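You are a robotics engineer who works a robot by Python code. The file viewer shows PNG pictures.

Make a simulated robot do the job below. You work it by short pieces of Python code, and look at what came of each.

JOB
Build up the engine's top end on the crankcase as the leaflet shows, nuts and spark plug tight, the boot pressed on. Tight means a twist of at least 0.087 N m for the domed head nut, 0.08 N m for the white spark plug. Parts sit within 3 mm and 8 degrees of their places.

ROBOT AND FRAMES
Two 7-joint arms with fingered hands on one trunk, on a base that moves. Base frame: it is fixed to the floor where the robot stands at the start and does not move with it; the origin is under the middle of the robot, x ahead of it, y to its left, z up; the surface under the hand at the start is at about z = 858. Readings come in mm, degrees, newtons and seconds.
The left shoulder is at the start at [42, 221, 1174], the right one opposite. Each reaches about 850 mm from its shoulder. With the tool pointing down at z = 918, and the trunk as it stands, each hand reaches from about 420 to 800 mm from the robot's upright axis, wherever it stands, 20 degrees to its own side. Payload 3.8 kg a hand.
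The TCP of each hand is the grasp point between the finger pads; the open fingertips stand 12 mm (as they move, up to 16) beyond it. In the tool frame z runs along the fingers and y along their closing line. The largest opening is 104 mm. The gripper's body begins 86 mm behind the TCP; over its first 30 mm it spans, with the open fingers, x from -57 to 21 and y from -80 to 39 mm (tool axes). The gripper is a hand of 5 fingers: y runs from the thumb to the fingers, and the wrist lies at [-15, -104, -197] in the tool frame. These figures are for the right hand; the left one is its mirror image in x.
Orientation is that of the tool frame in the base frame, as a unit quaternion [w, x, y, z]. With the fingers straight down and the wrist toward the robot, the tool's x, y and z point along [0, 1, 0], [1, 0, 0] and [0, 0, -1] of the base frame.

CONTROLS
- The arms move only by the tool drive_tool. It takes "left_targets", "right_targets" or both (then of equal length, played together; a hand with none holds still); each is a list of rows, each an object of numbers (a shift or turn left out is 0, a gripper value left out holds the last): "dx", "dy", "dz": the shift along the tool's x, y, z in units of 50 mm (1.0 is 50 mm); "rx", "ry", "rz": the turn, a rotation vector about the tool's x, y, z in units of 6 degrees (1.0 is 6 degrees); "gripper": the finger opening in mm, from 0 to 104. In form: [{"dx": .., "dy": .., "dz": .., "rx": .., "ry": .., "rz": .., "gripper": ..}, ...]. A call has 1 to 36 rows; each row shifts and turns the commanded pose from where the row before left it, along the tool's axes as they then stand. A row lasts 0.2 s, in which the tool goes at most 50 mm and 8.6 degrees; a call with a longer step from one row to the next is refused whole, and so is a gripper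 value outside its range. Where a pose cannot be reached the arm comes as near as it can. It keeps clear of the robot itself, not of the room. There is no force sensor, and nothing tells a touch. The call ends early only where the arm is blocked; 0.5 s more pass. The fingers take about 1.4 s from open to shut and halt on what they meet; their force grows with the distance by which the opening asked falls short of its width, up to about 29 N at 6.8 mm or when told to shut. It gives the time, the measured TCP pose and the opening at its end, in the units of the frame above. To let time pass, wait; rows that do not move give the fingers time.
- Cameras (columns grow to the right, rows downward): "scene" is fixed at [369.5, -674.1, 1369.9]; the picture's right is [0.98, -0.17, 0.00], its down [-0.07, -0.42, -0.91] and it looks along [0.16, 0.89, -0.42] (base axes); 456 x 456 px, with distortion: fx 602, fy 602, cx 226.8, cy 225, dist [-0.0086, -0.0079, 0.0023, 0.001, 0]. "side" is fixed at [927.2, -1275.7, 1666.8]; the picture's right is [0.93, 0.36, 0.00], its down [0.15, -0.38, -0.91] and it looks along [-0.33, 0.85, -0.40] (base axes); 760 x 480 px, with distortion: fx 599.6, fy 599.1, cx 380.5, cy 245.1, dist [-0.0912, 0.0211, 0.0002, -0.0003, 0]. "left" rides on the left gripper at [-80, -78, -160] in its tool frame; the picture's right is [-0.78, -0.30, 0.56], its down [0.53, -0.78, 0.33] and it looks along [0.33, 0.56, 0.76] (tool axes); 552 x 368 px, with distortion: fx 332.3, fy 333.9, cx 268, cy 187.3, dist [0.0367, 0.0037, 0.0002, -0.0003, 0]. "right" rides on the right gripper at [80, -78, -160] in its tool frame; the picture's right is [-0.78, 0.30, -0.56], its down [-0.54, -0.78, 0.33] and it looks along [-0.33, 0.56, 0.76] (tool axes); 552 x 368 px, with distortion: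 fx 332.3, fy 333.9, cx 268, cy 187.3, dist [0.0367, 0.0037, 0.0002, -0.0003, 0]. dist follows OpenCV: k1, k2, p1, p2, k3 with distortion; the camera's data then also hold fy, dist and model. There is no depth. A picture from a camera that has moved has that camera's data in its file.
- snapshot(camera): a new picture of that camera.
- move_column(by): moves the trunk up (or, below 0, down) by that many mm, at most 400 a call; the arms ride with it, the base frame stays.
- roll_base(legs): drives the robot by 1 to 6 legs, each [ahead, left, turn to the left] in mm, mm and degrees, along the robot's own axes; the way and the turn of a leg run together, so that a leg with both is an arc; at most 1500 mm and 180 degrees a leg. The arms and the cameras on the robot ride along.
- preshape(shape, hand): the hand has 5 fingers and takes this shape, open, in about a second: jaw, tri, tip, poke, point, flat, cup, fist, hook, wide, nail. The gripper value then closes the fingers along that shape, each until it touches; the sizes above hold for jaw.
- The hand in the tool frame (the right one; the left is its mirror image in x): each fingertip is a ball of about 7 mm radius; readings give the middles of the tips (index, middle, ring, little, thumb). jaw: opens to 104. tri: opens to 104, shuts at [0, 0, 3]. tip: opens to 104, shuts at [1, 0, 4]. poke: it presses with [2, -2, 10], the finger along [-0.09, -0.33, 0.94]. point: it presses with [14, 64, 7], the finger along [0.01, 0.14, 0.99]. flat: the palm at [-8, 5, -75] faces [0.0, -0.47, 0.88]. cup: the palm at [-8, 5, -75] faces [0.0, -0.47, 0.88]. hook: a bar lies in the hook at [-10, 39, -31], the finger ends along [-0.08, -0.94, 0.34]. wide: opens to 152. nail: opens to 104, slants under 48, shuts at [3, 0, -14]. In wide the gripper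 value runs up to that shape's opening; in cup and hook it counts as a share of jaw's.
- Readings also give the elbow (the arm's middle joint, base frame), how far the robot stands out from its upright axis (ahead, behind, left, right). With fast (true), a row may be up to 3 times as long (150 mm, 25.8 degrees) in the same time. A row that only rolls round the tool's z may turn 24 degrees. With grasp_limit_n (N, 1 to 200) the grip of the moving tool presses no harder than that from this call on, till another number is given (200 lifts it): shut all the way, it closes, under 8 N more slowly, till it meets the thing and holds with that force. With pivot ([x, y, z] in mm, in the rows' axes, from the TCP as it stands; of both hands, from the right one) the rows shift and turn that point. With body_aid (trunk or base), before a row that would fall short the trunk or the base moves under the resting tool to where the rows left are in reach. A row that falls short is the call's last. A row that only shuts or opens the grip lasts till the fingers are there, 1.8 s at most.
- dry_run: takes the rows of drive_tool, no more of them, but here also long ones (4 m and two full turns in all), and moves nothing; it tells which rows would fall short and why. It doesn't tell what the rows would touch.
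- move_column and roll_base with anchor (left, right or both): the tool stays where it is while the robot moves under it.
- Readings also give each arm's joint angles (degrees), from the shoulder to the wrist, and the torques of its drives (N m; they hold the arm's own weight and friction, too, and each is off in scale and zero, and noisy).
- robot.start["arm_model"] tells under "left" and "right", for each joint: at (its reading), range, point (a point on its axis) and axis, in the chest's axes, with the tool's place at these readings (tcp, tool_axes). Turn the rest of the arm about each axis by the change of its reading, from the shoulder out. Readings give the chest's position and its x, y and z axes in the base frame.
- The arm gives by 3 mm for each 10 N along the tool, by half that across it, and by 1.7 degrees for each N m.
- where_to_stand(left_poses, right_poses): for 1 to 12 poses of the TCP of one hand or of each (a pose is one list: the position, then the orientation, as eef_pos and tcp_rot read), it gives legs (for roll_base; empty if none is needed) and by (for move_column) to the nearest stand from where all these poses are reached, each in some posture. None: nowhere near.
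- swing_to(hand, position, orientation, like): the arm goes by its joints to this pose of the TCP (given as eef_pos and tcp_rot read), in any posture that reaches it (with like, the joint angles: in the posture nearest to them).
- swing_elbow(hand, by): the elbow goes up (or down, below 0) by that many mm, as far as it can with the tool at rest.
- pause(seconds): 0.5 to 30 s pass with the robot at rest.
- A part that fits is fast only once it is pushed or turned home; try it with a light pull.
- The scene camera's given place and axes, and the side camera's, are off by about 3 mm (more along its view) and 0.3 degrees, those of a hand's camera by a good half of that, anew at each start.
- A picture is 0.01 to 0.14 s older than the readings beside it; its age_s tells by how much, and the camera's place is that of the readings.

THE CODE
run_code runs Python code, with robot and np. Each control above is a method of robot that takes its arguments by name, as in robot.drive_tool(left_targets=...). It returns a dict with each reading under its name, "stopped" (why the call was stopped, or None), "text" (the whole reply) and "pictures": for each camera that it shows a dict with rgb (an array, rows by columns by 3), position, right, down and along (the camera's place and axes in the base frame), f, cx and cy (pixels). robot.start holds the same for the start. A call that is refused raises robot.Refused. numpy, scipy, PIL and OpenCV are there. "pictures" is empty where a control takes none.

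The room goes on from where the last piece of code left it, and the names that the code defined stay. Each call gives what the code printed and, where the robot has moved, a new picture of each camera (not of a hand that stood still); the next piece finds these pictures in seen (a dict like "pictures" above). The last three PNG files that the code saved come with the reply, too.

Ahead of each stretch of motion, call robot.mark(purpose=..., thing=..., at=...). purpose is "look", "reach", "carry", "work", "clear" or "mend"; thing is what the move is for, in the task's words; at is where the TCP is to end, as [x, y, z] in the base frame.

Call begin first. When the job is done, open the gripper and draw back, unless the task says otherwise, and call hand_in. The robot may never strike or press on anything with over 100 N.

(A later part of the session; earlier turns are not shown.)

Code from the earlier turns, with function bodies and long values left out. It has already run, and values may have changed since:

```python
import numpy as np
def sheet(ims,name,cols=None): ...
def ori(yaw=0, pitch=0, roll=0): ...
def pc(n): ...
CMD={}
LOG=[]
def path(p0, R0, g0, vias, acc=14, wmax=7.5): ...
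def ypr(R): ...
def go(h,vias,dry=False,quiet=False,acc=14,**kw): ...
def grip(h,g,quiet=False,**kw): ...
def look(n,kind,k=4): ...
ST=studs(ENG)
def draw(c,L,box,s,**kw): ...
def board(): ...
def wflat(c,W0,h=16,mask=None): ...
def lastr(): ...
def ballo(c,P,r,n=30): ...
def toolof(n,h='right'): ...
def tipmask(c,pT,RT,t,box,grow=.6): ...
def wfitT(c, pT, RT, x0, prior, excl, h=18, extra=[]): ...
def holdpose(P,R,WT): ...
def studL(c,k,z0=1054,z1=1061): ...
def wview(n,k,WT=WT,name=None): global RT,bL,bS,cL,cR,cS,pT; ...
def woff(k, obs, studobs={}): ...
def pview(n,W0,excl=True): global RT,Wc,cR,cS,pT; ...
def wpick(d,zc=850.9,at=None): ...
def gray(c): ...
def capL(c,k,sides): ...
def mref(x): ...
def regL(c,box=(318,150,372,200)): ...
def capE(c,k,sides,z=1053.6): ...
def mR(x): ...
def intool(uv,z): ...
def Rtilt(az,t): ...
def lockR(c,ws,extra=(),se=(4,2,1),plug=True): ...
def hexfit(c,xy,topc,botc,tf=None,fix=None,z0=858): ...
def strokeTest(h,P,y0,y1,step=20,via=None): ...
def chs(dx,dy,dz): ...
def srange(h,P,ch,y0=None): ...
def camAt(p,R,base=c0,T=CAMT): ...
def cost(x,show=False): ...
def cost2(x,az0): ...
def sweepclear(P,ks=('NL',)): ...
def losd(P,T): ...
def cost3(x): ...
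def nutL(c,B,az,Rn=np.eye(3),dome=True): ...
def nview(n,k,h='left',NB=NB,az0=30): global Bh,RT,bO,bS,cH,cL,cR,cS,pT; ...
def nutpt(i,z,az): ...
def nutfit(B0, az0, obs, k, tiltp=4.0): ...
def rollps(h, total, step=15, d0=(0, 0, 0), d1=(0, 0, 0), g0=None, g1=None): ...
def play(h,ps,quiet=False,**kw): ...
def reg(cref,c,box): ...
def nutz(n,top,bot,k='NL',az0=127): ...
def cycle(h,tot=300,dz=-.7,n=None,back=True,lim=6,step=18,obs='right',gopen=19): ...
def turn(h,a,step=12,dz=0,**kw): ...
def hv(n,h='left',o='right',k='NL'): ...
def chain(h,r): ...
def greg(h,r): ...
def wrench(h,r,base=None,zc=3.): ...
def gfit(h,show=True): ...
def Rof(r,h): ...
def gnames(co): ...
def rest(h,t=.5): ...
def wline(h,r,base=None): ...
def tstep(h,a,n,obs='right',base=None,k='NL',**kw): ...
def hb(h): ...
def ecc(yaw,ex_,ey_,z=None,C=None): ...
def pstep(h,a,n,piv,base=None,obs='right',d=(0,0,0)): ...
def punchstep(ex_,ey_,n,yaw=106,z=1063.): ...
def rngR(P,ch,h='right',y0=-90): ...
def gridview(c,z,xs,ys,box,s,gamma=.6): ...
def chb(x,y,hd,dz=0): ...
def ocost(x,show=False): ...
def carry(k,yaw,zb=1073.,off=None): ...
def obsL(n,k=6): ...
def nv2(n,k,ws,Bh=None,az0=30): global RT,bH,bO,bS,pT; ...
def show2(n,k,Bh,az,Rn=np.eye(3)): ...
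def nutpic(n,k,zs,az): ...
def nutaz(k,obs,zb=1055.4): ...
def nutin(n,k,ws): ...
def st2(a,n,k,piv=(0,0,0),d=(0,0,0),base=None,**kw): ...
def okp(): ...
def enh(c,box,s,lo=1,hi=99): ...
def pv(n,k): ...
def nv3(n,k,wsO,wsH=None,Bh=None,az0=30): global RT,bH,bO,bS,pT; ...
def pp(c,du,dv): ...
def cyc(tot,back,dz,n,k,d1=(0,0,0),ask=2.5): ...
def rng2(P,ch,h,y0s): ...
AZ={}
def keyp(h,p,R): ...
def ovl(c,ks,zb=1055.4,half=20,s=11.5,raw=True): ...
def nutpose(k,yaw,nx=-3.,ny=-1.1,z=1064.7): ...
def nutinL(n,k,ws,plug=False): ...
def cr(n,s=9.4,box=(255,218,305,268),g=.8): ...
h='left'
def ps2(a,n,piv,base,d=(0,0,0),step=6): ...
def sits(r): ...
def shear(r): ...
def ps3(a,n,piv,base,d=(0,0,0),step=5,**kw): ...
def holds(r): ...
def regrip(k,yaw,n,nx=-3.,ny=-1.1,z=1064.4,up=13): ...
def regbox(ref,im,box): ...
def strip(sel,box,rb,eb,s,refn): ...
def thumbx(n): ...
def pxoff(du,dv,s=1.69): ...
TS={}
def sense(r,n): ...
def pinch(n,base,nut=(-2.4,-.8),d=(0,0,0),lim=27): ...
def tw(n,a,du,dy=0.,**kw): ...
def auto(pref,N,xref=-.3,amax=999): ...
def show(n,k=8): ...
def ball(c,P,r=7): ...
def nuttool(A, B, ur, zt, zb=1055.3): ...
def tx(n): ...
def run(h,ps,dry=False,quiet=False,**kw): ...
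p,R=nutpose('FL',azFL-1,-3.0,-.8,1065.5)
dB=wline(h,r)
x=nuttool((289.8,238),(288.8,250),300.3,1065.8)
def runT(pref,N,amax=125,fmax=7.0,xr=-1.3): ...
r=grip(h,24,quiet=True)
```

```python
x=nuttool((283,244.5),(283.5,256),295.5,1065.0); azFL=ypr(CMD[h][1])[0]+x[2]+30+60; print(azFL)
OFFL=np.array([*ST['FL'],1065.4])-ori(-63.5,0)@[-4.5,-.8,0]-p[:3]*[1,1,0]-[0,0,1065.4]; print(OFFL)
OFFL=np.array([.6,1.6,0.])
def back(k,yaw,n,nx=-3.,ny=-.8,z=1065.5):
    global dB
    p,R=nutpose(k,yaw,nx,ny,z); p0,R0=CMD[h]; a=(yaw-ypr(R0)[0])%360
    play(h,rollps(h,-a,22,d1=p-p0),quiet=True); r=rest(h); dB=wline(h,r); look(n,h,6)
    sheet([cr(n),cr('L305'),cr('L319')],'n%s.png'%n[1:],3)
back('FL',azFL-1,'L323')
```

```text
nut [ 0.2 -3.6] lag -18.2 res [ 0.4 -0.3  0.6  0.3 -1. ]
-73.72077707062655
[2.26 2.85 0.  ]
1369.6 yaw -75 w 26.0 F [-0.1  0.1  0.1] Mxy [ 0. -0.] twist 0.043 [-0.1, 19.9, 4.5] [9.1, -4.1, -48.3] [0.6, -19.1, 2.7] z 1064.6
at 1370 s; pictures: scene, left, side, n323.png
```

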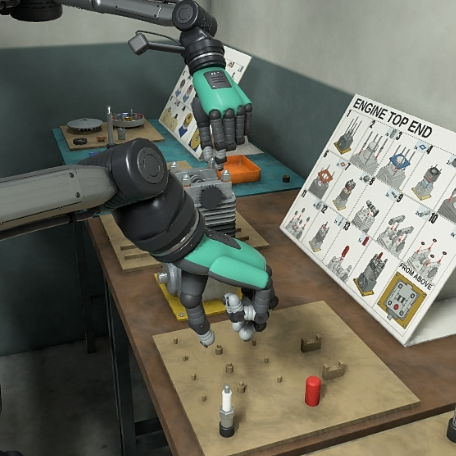

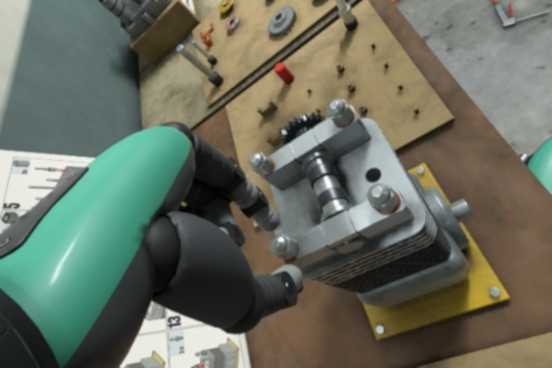

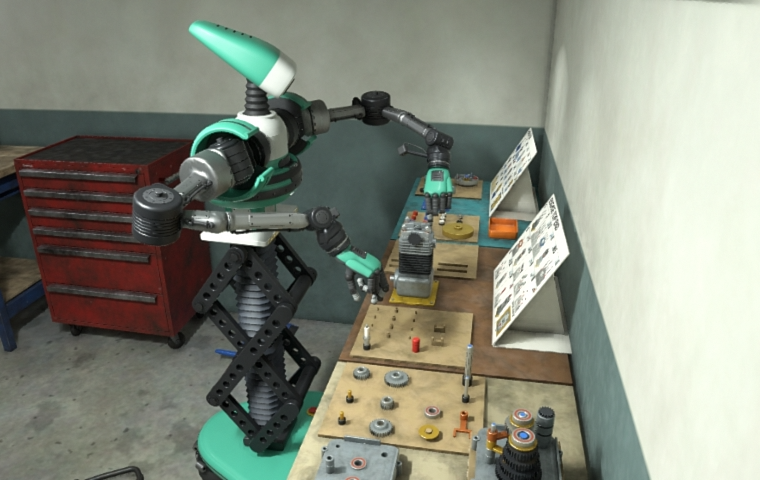

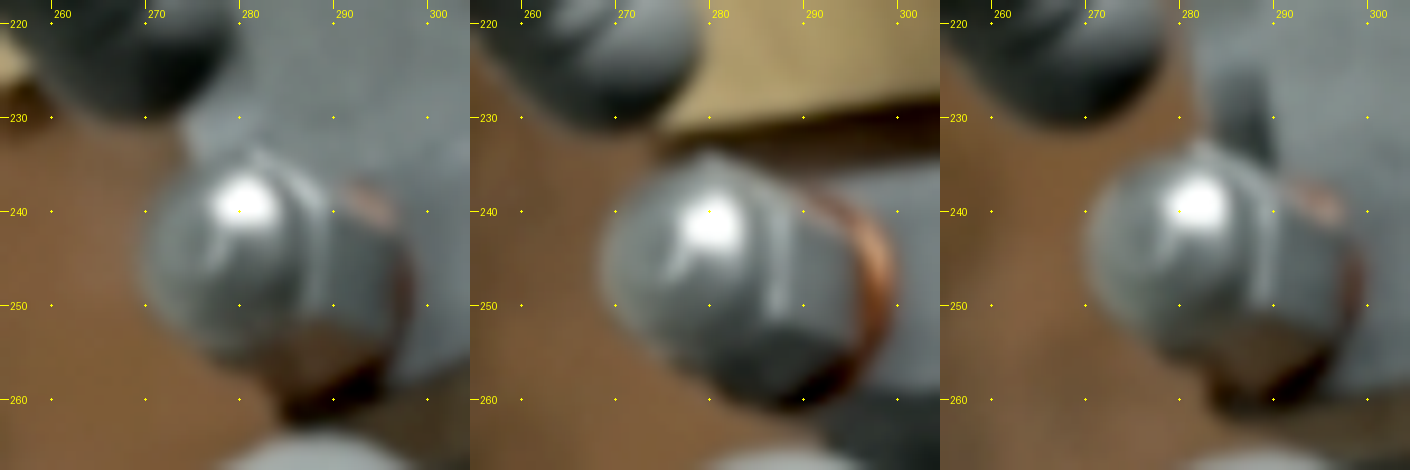

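```python
x=nuttool((288.8,239),(288,251),300,1065.3)
def runT(pref,N,amax=125,fmax=7.0,xr=-1.3):
    for j in range(N):
        if not TS['ok'] or TS['a']>=amax or TS['xt']<-3.6 or TS['xt']>3.5 or TS['F'][0]<-fmax: break
        e=TS['xt']-xr; a=12. if e>2.2 else (9. if e>-1 else 6.); du=float(np.clip(.6-.25*e,0,1.0))+(1.0 if TS['a']==0 else 0); dy=float(np.clip(-.3*(TS['F'][1]+.5),-.7,.7))-.2
        tw('%s%s'%(pref,'abcdefghijklmnop'[j]),a,du,dy)
if pinch('L324',dB,nut=(-2.6,-.8),d=(x[0]+3.2,x[1]+.6,0),lim=27) and TS['t'][0][1]-TS['t'][4][1]>16: runT('L324',4)
show(324)
```

```text
nut [-4.  -1.4] lag -27.6 res [ 0.4 -0.1  0.3  0.1 -0.7]
L324 t1371.3 yaw -75 u 0.0 | xt 0.2 F [-0.6 -0.2 -0.3] tw -0.026 w 6.6 i [-2.1, 11.7, 5.0] th [0.5, -10.6, 3.9]
L324a t1372.3 yaw -84 u 1.2 | xt 0.5 F [-1.4 -0.9 -1.1] tw 0.007 w 5.3 i [-1.1, 9.9, 4.0] th [-0.1, -9.9, 2.2]
L324b t1373.1 yaw -93 u 1.4 | xt 0.5 F [-3.7 -1.7 -2.2] tw 0.005 w 5.3 i [-1.1, 9.9, 4.0] th [-0.1, -9.9, 2.2]
L324c t1373.9 yaw -102 u 1.5 | xt -0.3 F [-4.4 -0.9 -2.1] tw 0.065 w 5.3 i [-1.1, 9.9, 4.0] th [-0.9, -9.9, 1.9]
L324d t1374.6 yaw -111 u 1.9 | xt 0.2 F [-5.4 -0.5 -1.8] tw 0.094 w 5.3 i [-1.1, 9.9, 4.0] th [0.0, -9.8, 2.6]
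at 1375 s; pictures: scene, left, side, n324.png
```

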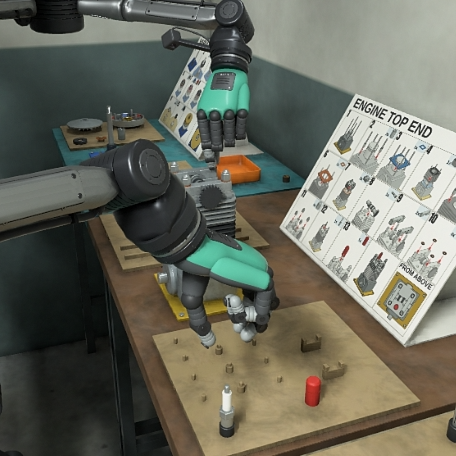

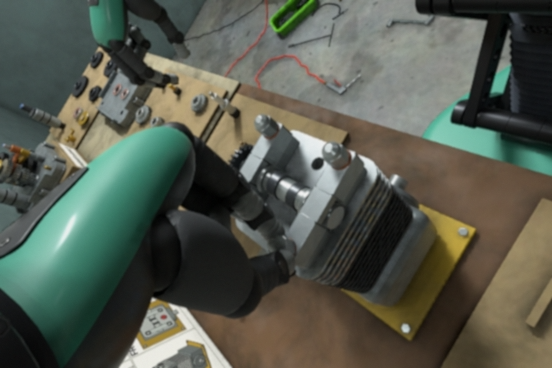

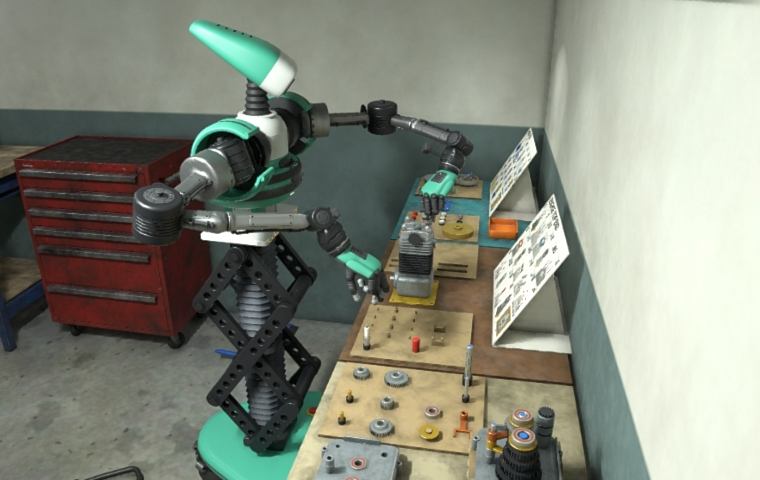

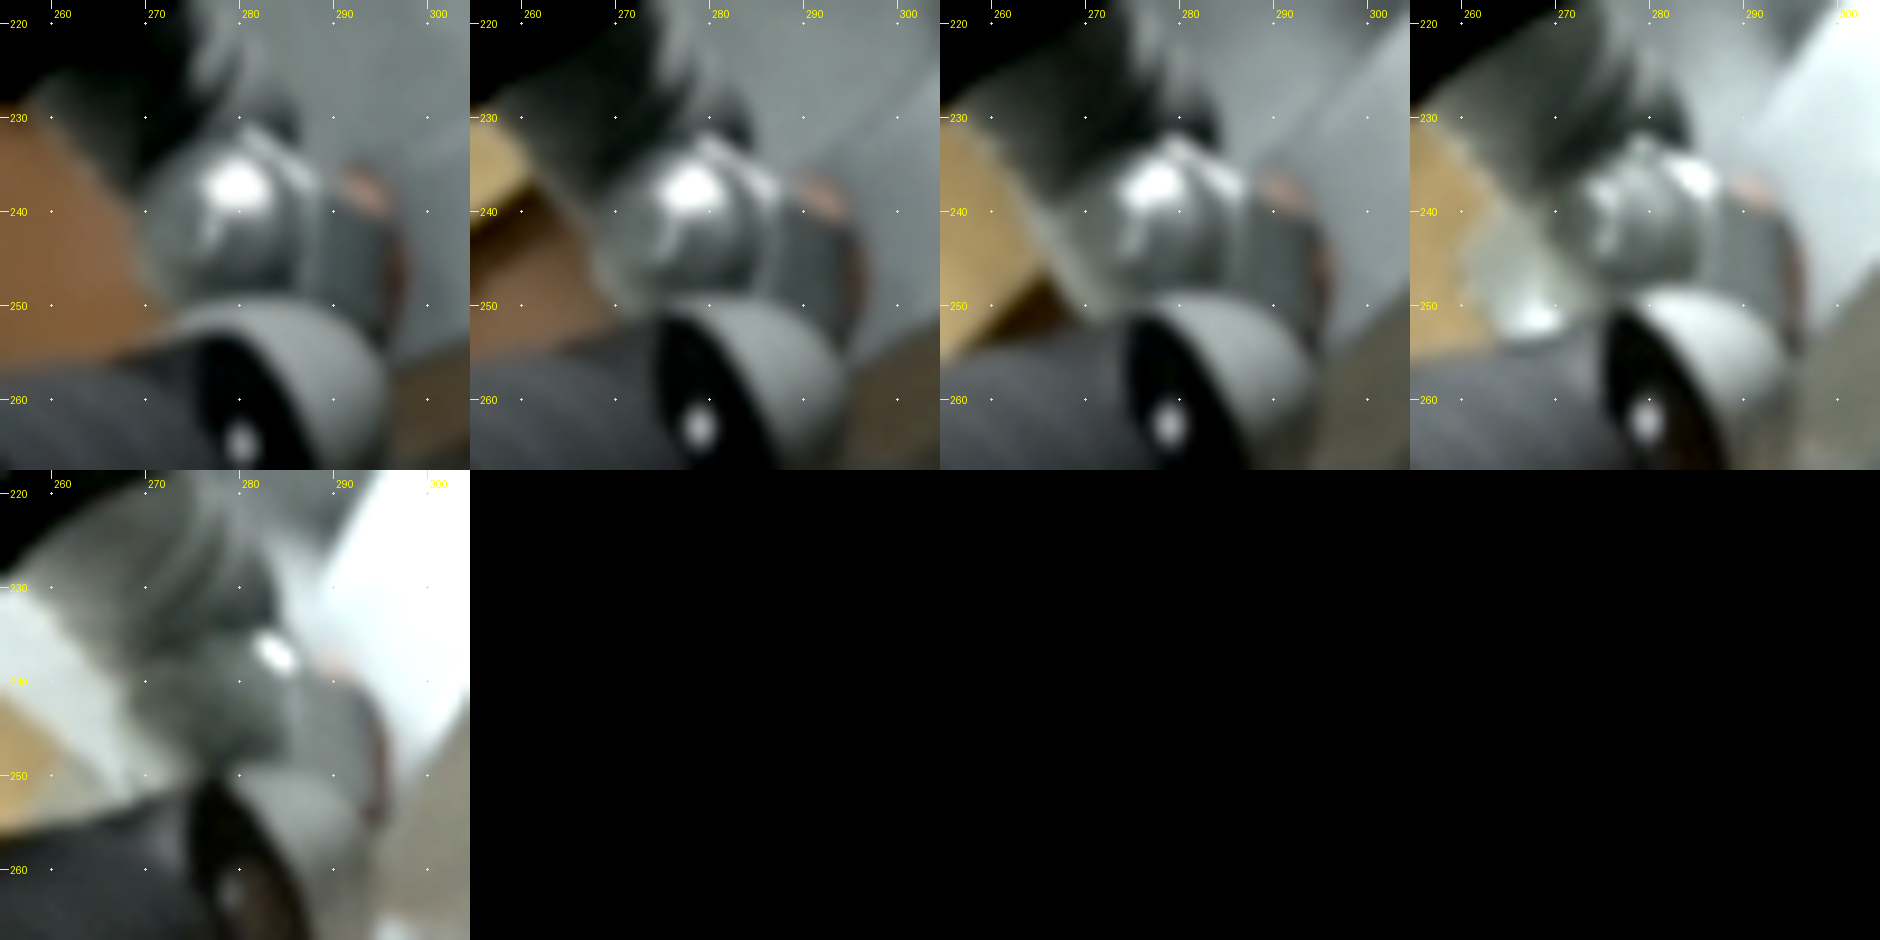

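```python
for n in ['L325a','L325b']:
    if TS['ok'] and -3.6<TS['xt']<3.5: tw(n,8,.15,-.2)
r=rest(h); sense(r,'L325c')
show(325,4)
```

```text
L325a t1375.4 yaw -119 u 2.0 | xt -0.5 F [-5.8  0.2 -1.9] tw 0.072 w 5.3 i [-1.1, 9.9, 4.0] th [-1.5, -10.0, 1.5]
L325b t1376.0 yaw -127 u 2.2 | xt -1.7 F [-6.   1.1 -2.7] tw 0.104 w 5.2 i [-1.1, 9.9, 4.0] th [-2.1, -10.4, 3.2]
L325c t1376.5 yaw -127 u 2.2 | xt -1.8 F [-6.3  1.4 -2.5] tw 0.090 w 5.2 i [-1.1, 9.9, 4.0] th [-2.1, -10.4, 3.2]
at 1377 s; pictures: scene, left, side, n325.png
```

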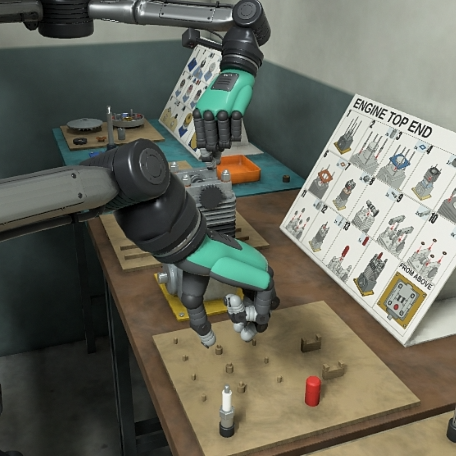

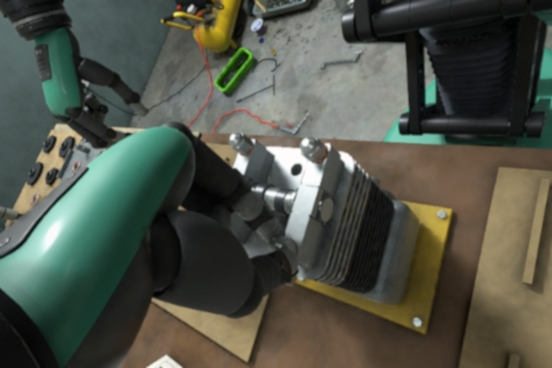

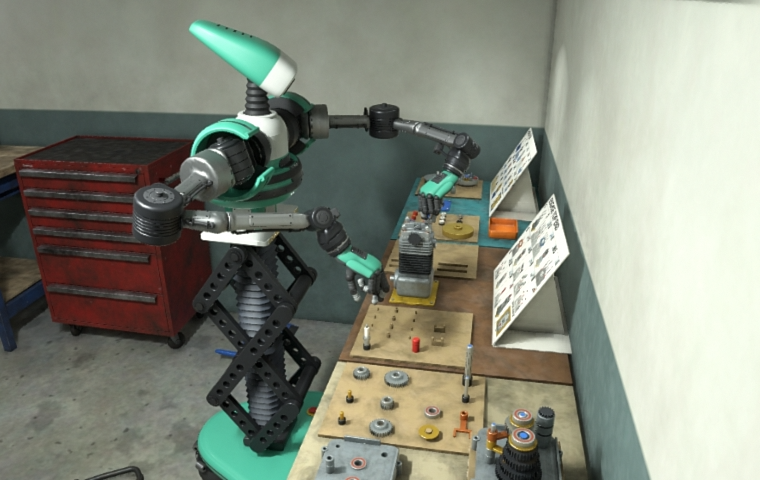

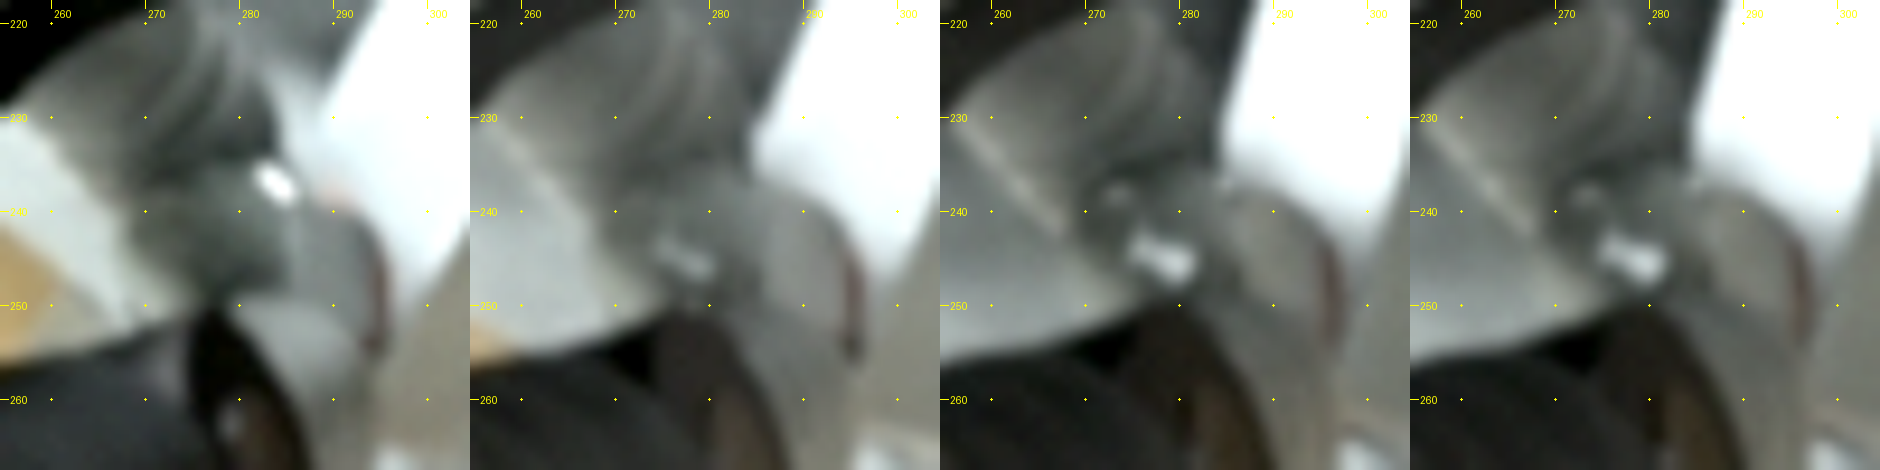

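```python
import inspect
h='left'
robot.mark(purpose='work',thing='domed head nut (far left): tighten',at=[float(v) for v in CMD[h][0]])
print(TS['a'],TS['u'],TS['xt'],TS['F'])
tw('L326a',8,.4,0.); show('326',6)
```

```text
52.0 2.166000000001379 -1.8000000000018417 [-6.32  1.39 -2.54]
L326a t1377.4 yaw -135 u 2.6 | xt -3.1 F [-6.6  0.5 -1.7] tw 0.029 w 5.0 i [-1.3, 6.9, 3.4] th [-3.1, -6.2, 1.4]
at 1377 s; pictures: scene, left, side, n326.png
```

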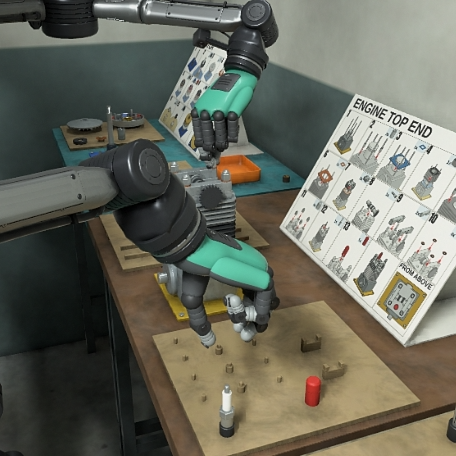

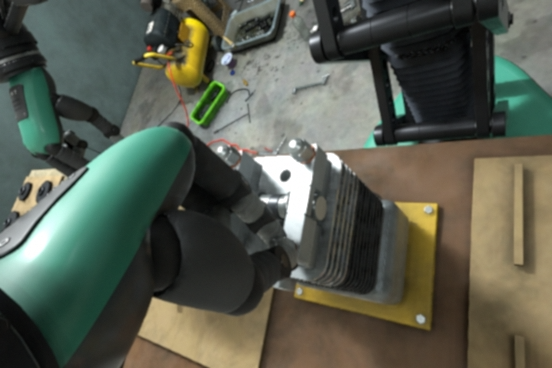

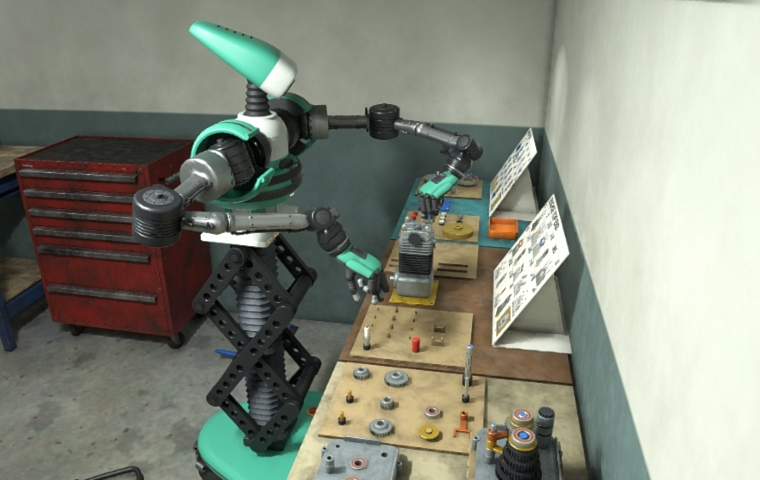

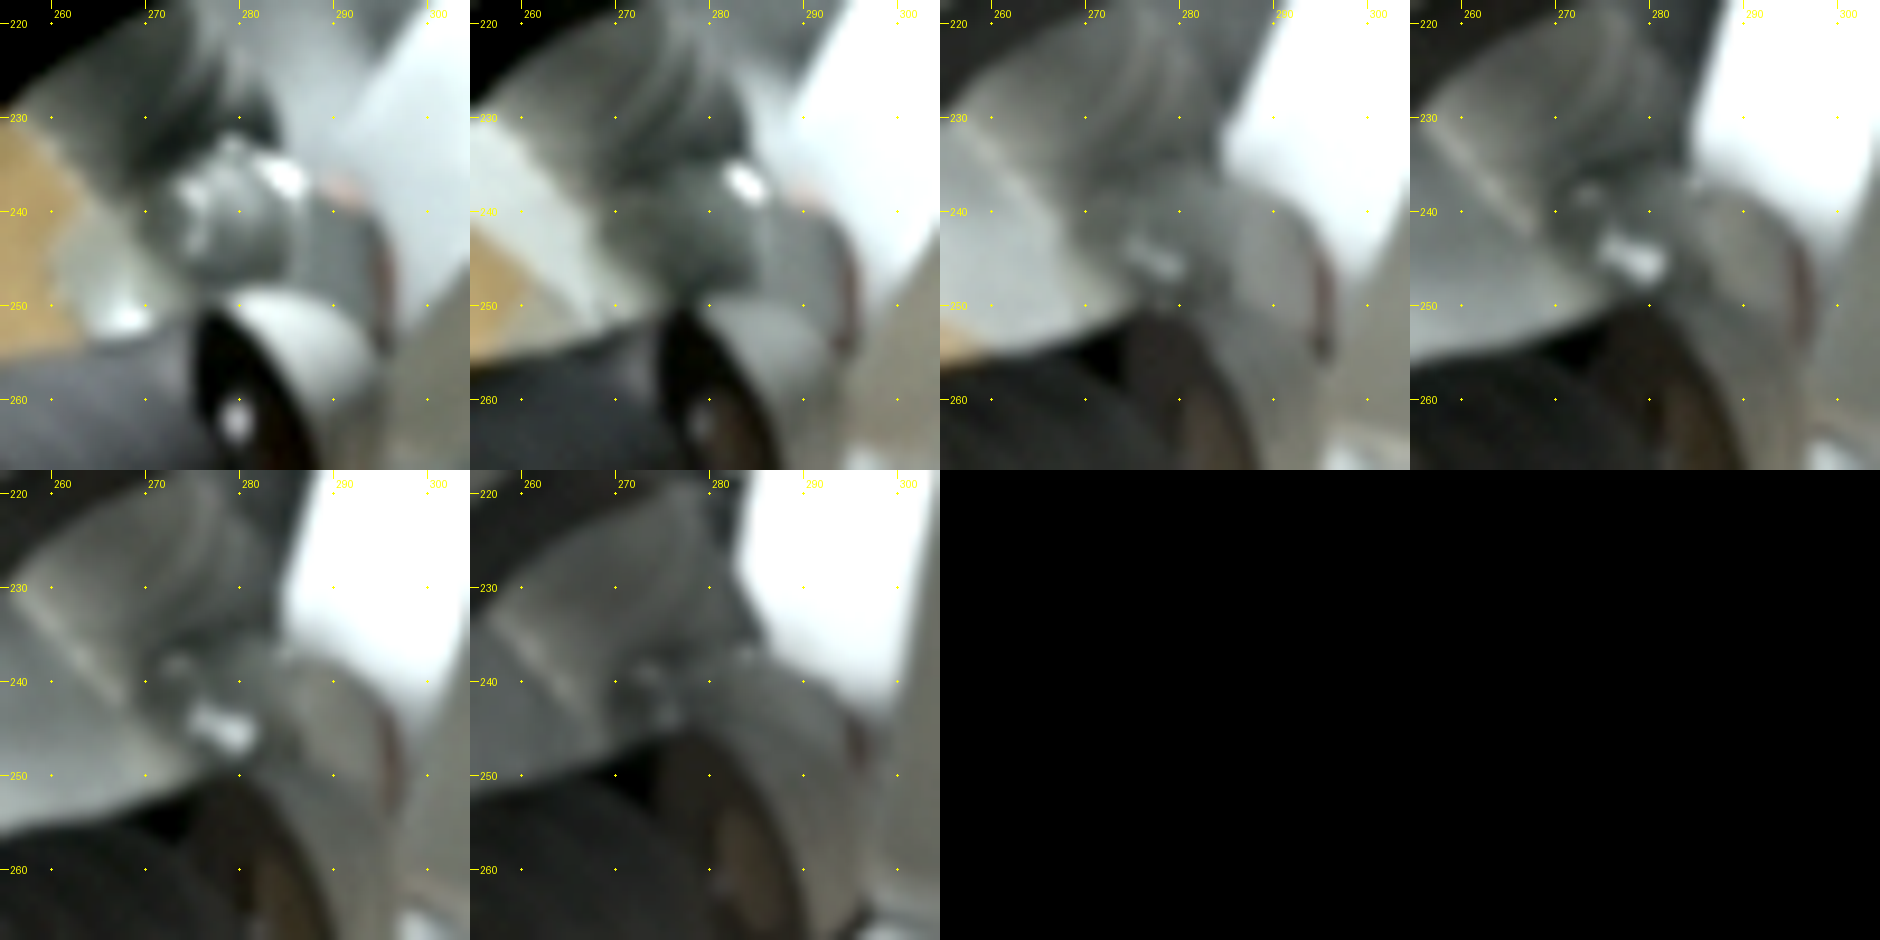

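```python
h='left'
n0=len(LOG)
grip(h,24,quiet=True); r=rest(h); dU=wline(h,r); look('L326',h,6)
# recompute recent loaded readings against this unloaded baseline
for e in LOG[n0-9:n0]:
    if e[0]==h: wline(h,e[3],dU)
sheet([cr('L326'),cr('L305'),cr('L319')],'n326b.png',3)
```

```text
1379.5 yaw -134 w 28.0 F [-0.1 -0.2 -0.3] Mxy [-0.  0.] twist 0.005 [0.3, 19.8, 2.9] [7.9, -5.1, -49.1] [0.0, -20.3, 2.6] z 1065.3
1371.3 yaw -75 w 6.6 F [-0.6  0.2  0. ] Mxy [-0. -0.] twist 0.019 [-2.1, 11.7, 5.0] [8.8, -3.8, -49.4] [0.5, -10.6, 3.9] z 1065.7
1372.3 yaw -83 w 5.3 F [-1.4 -0.4 -0.8] Mxy [-0.   -0.01] twist 0.05 [-1.1, 9.9, 4.0] [8.4, -2.5, -57.6] [-0.1, -9.9, 2.2] z 1063.7
1373.1 yaw -92 w 5.3 F [-3.6 -1.3 -1.9] Mxy [-0. -0.] twist 0.046 [-1.1, 9.9, 4.0] [8.1, -1.3, -58.5] [-0.1, -9.9, 2.2] z 1063.6
1373.9 yaw -101 w 5.3 F [-4.3 -0.5 -1.8] Mxy [-0.   -0.01] twist 0.105 [-1.1, 9.9, 4.0] [8.1, -1.3, -58.5] [-0.9, -9.9, 1.9] z 1064.4
1374.6 yaw -110 w 5.3 F [-5.3 -0.1 -1.5] Mxy [-0.   -0.01] twist 0.133 [-1.1, 9.9, 4.0] [8.1, -1.3, -58.5] [0.0, -9.8, 2.6] z 1064.3
1375.4 yaw -118 w 5.3 F [-5.6  0.6 -1.6] Mxy [-0. -0.] twist 0.11 [-1.1, 9.9, 4.0] [8.1, -1.3, -58.5] [-1.5, -10.0, 1.5] z 1065.0
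1376.0 yaw -126 w 5.2 F [-5.9  1.5 -2.3] Mxy [-0.   -0.01] twist 0.141 [-1.1, 9.9, 4.0] [8.1, -1.3, -58.5] [-2.1, -10.4, 3.2] z 1065.2
1376.5 yaw -126 w 5.2 F [-6.2  1.7 -2.2] Mxy [-0. -0.] twist 0.127 [-1.1, 9.9, 4.0] [8.1, -1.3, -58.5] [-2.1, -10.4, 3.2] z 1065.2
1377.4 yaw -134 w 5.0 F [-6.5  0.9 -1.4] Mxy [ 0.01 -0.01] twist 0.065 [-1.3, 6.9, 3.4] [8.1, -1.3, -58.5] [-3.1, -6.2, 1.4] z 1064.1
at 1379 s; pictures: scene, left, side, n326b.png
```

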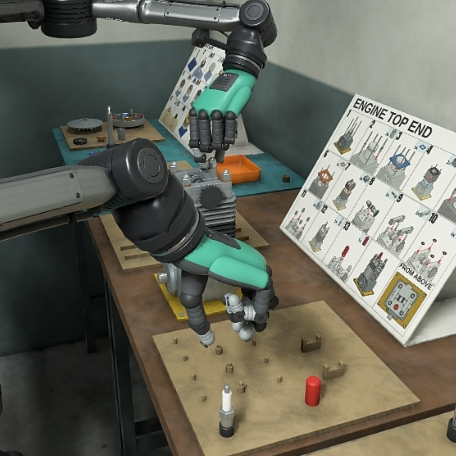

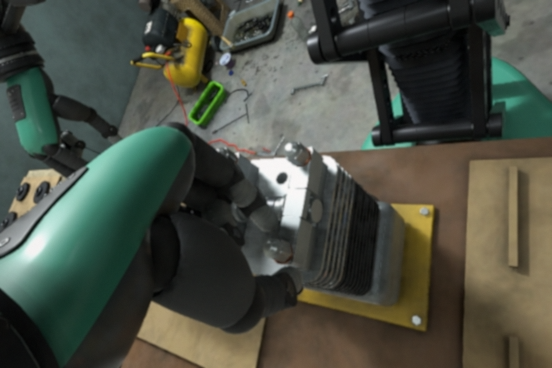

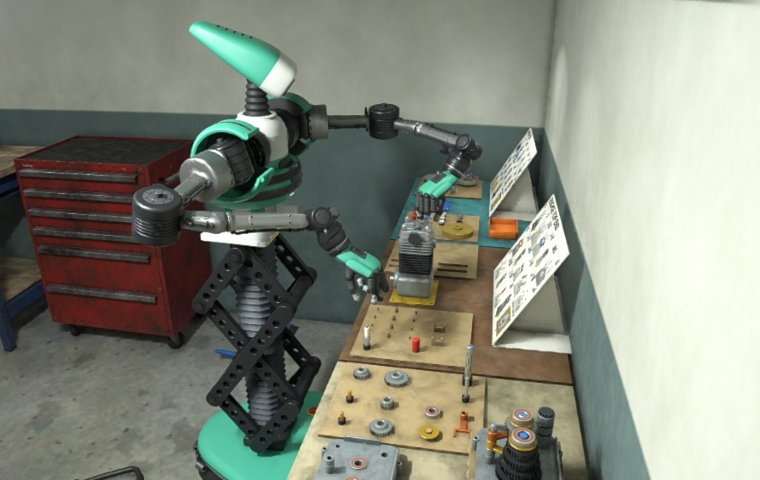

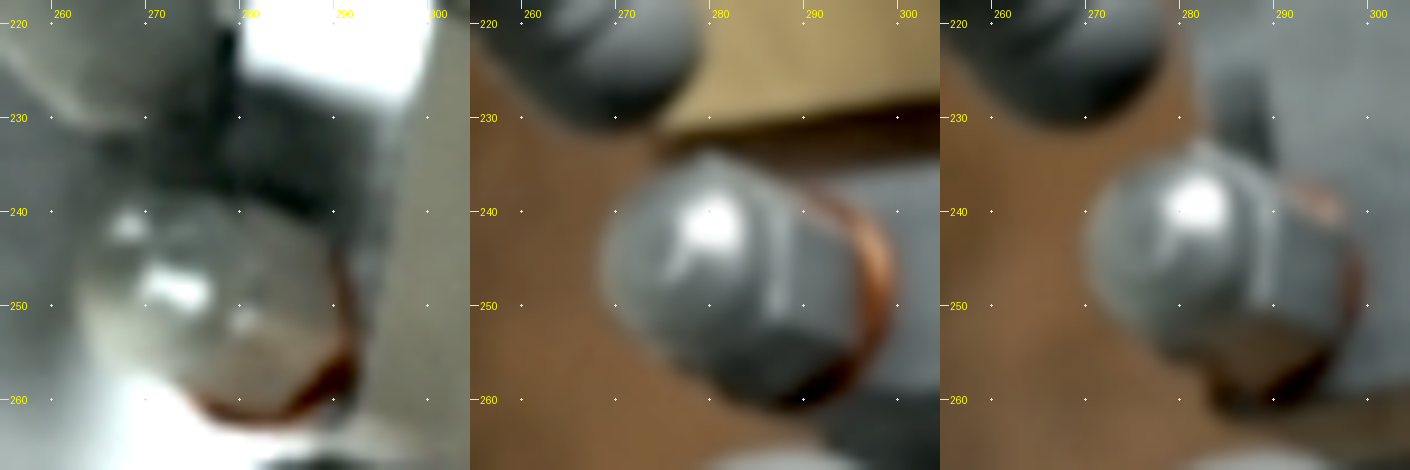

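```python
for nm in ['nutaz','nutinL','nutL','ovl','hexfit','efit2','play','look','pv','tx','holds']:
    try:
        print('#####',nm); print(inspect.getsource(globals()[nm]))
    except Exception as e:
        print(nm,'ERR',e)
print(AZ)
x=nuttool((280.5,240),(281.5,251.5),292.5,1065.3)
print(ypr(CMD['left'][1]),CMD['left'][0],OFFL)
```

```text
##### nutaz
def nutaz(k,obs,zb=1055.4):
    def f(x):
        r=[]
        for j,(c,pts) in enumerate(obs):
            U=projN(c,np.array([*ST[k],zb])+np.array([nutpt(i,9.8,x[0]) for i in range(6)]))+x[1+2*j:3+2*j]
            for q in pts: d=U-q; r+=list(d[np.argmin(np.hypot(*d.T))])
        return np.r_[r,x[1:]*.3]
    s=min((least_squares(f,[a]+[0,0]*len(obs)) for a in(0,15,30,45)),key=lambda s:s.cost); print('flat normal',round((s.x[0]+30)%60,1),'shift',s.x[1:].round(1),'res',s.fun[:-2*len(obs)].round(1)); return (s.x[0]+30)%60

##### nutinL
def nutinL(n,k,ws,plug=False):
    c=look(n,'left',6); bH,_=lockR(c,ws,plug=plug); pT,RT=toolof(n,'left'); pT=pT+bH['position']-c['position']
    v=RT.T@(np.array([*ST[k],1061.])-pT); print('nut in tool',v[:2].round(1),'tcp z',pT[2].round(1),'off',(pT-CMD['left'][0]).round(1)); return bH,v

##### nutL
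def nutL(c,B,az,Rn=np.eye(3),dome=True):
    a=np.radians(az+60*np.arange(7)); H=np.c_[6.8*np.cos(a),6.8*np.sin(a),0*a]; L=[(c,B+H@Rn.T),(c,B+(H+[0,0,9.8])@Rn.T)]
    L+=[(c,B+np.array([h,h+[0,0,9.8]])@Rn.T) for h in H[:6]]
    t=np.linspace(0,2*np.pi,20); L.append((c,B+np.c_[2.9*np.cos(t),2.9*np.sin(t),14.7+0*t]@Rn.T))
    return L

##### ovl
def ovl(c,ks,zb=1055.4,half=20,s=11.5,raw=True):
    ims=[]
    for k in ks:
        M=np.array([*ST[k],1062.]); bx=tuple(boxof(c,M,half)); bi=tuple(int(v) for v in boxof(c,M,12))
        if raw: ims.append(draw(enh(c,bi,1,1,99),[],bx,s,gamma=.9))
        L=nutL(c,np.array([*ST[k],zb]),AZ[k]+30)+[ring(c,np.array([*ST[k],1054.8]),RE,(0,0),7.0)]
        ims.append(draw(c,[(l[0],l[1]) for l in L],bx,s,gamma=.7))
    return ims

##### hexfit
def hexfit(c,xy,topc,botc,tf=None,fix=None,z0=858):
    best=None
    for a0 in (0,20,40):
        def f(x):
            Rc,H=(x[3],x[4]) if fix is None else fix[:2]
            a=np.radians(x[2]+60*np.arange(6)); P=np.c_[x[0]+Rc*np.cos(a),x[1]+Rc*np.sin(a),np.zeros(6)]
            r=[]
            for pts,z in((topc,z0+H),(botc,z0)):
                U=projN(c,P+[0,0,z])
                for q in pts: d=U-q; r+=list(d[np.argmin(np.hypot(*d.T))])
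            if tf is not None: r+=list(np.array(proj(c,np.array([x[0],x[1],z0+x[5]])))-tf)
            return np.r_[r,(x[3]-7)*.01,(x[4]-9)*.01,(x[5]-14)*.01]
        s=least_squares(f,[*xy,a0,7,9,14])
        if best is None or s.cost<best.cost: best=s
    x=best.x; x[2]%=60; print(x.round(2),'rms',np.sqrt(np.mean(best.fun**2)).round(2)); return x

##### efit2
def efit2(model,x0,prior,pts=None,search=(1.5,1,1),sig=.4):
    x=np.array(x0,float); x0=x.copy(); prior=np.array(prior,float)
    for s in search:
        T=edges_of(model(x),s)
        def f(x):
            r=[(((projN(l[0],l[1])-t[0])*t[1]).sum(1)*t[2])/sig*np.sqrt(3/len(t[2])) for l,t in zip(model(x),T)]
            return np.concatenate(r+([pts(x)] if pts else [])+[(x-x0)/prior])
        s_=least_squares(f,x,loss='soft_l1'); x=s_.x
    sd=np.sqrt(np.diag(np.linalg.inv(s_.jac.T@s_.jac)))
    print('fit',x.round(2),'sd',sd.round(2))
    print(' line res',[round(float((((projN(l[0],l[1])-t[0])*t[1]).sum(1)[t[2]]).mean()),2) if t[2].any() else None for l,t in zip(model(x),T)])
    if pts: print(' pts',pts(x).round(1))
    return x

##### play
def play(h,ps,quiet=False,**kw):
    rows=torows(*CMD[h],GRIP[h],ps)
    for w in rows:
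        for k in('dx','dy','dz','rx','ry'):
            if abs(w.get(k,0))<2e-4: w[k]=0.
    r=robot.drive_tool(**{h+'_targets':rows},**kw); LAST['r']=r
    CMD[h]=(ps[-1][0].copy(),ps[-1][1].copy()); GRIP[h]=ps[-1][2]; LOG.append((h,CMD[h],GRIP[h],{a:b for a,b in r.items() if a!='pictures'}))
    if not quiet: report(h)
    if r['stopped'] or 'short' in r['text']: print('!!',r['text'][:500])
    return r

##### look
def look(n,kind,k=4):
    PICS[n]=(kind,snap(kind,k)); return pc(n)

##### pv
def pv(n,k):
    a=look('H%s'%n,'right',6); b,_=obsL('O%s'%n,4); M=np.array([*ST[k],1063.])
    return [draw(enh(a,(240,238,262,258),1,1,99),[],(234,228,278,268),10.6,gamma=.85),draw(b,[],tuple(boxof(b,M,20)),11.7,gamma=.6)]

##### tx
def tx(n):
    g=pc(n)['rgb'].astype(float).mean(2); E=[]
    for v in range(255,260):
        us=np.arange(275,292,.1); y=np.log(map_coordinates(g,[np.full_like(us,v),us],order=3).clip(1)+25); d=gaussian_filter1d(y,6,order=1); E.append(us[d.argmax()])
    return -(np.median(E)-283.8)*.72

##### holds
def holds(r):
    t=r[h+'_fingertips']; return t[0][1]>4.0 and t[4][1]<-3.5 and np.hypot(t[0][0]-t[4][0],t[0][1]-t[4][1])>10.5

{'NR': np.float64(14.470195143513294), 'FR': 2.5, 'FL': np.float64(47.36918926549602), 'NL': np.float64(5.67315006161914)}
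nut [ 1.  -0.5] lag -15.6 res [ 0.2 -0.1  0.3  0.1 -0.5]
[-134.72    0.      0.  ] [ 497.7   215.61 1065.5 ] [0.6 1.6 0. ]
at 1379 s; pictures: none, as the robot has not moved
```

```python
h='left'
NUTLOG=[('FL',1379,59.7),('FR',1370,32.)]
p,R=nutpose('NR',12,-2.4,-.8,1064.8); p0,R0=CMD[h]
robot.mark(purpose='reach',thing='domed head nut (near right)',at=[float(v) for v in p])
vias=[dict(p=p0+[0,0,19],R=R0,g=24,v=10),dict(p=p+[0,0,19],R=R,g=24,v=25),dict(p=p,R=R,g=24,v=7)]
ps=path(p0,R0,24,vias) if False else None
r=go(h,vias,quiet=True); r=rest(h); dB=wline(h,r); look('L327',h,6)
print(ypr(CMD[h][1]),r['left_eef_pos'],CMD[h][0])
sheet([cr('L327'),cr('L305'),cr('L319')],'n327.png',3)
```

```text
1385.5 yaw 12 w 28.0 F [ 0.3 -0.3 -0.3] Mxy [ 0. -0.] twist 0.003 [0.3, 19.8, 2.9] [8.8, -3.9, -47.7] [0.0, -20.3, 2.6] z 1066.6
[12.  0.  0.] [449.2, 147.0, 1066.6] [ 449.25  144.93 1064.8 ]
at 1386 s; pictures: scene, left, side, n327.png
```

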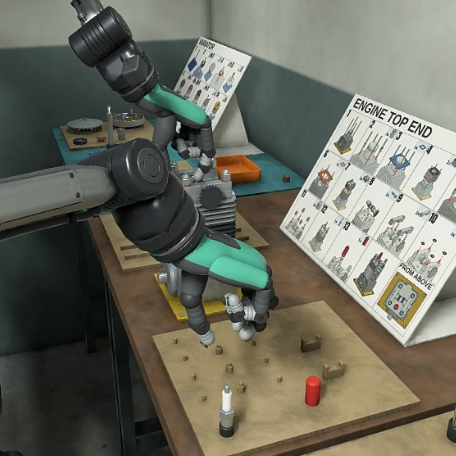

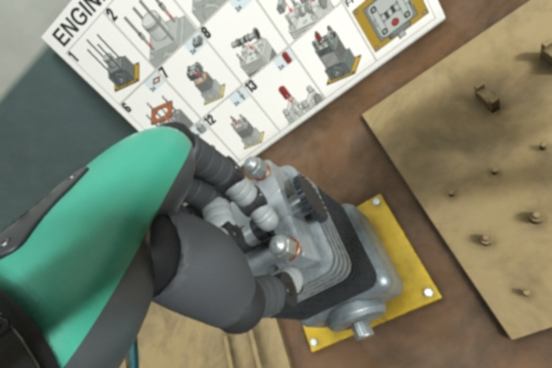

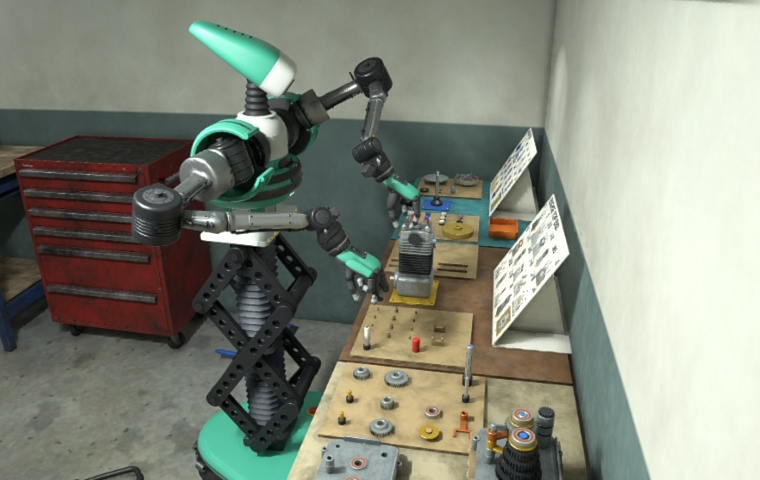

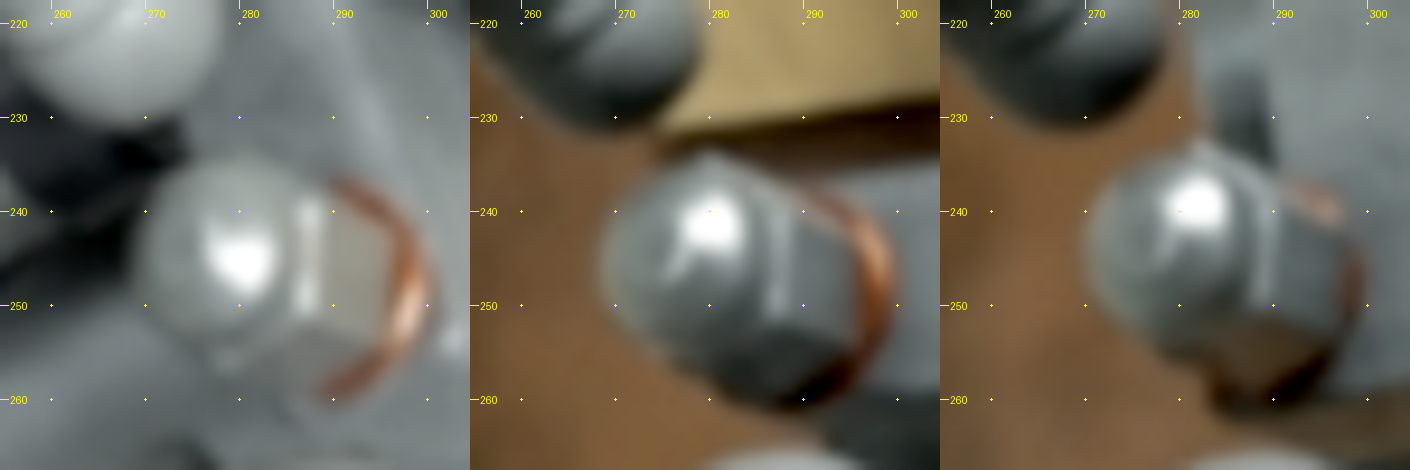

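```python
x=nuttool((288.6,238),(288.2,251.5),300.5,1066.2)
x=nuttool((288.6,238),(288.2,251.5),300.5,1066.2,zb=1055.8)
bH,v=nutinL('L327b','NR',[])  if False else (None,None)
c=pc('L327'); sheet([draw(enh(c,(244,158,270,182),1,1,99),[],(236,150,276,190),11.7,gamma=.8)],'n327b.png',1)
```

```text
nut [-3.7 -1.1] lag -25.8 res [ 0.6  0.7  0.4 -0.7 -1.1]
nut [-3.8 -1.3] lag -25.7 res [ 0.4  0.7  0.3 -0.7 -0.8]
at 1386 s; pictures: n327b.png
```

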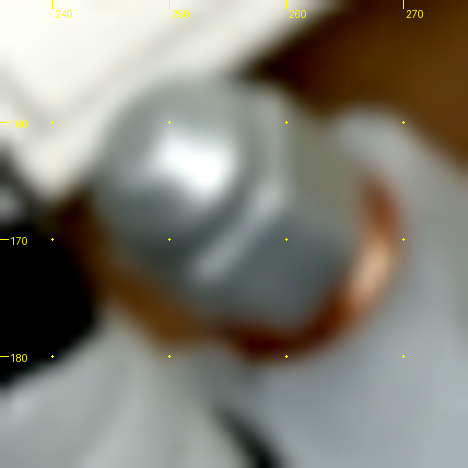

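```python
a=nutaz('FR',[(pc('L327'),[(258.5,158.5),(259.3,167),(253,173.5)])]); NUTLOG.append(('FR',1386,a))
robot.mark(purpose='work',thing='domed head nut (near right): tighten',at=[float(v) for v in CMD[h][0]])
ok=pinch('L328',dB,nut=(-2.4,-.8),d=(-1.0,-.4,.5),lim=27)
if ok and TS['t'][0][1]>8.5: runT('L328',4)
show('328')
```

```text
flat normal 27.0 shift [0.1 0.7] res [ 0.2 -0.5  0.2 -0.3 -0.3  0.7]
L328 t1387.6 yaw 12 u 0.0 | xt 0.5 F [-0.2  0.8 -0.7] tw 0.006 w 9.7 i [-1.3, 10.2, 2.7] th [-0.1, -10.3, 2.4]
L328a t1388.6 yaw 3 u 1.1 | xt 3.8 F [-0.8  0.6 -1.2] tw -0.019 w 8.5 i [-1.6, 9.0, 2.9] th [2.7, -9.7, 2.1]
at 1389 s; pictures: scene, left, side, n328.png
```

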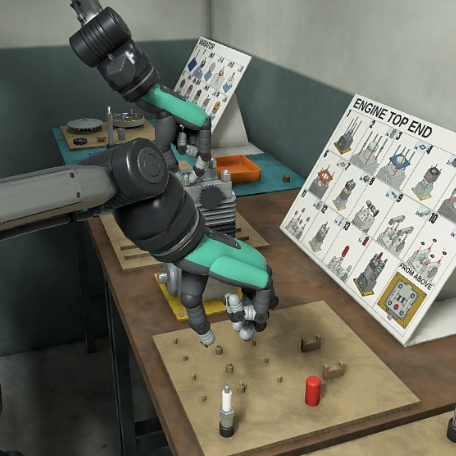

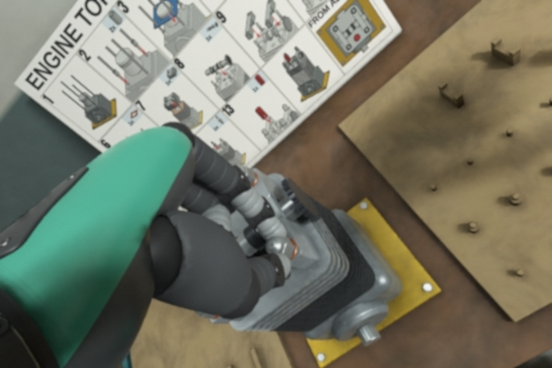

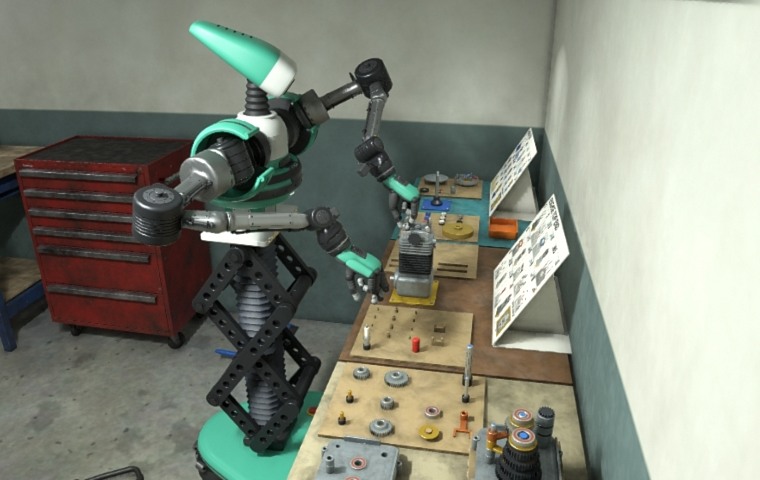

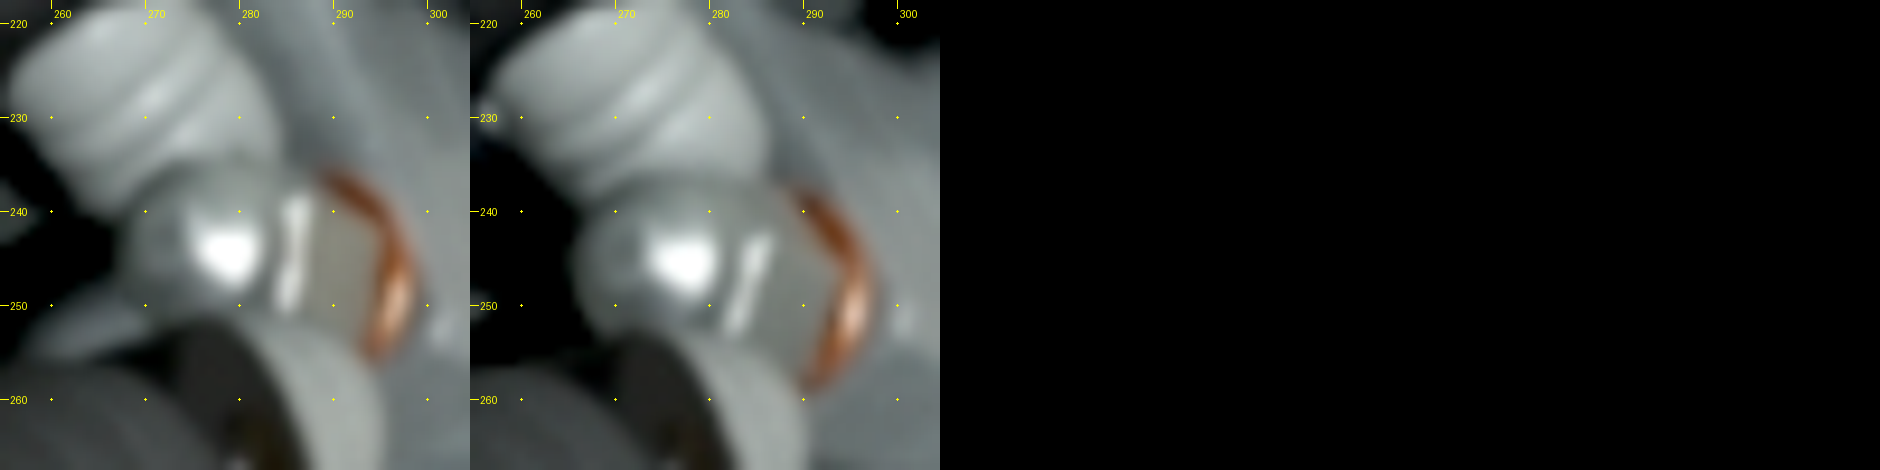

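```python
ok=tw('L329a',22,0.,0.)
if ok and TS['xt']>1.5: ok=tw('L329b',18,0.,0.)
if ok and TS['xt']<3.5: runT('L330',4)
show('329')
```

```text
L329a t1389.8 yaw -19 u 1.1 | xt 2.2 F [-1.6  2.8  0.7] tw 0.040 w 8.2 i [-1.6, 9.0, 2.9] th [1.9, -9.7, 2.3]
L329b t1390.9 yaw -37 u 1.1 | xt -5.0 F [-4.5  4.8  2.1] tw 0.002 w 8.4 i [-1.2, 8.9, 2.9] th [-5.0, -10.1, 3.1]
at 1391 s; pictures: scene, left, side, n329.png
```

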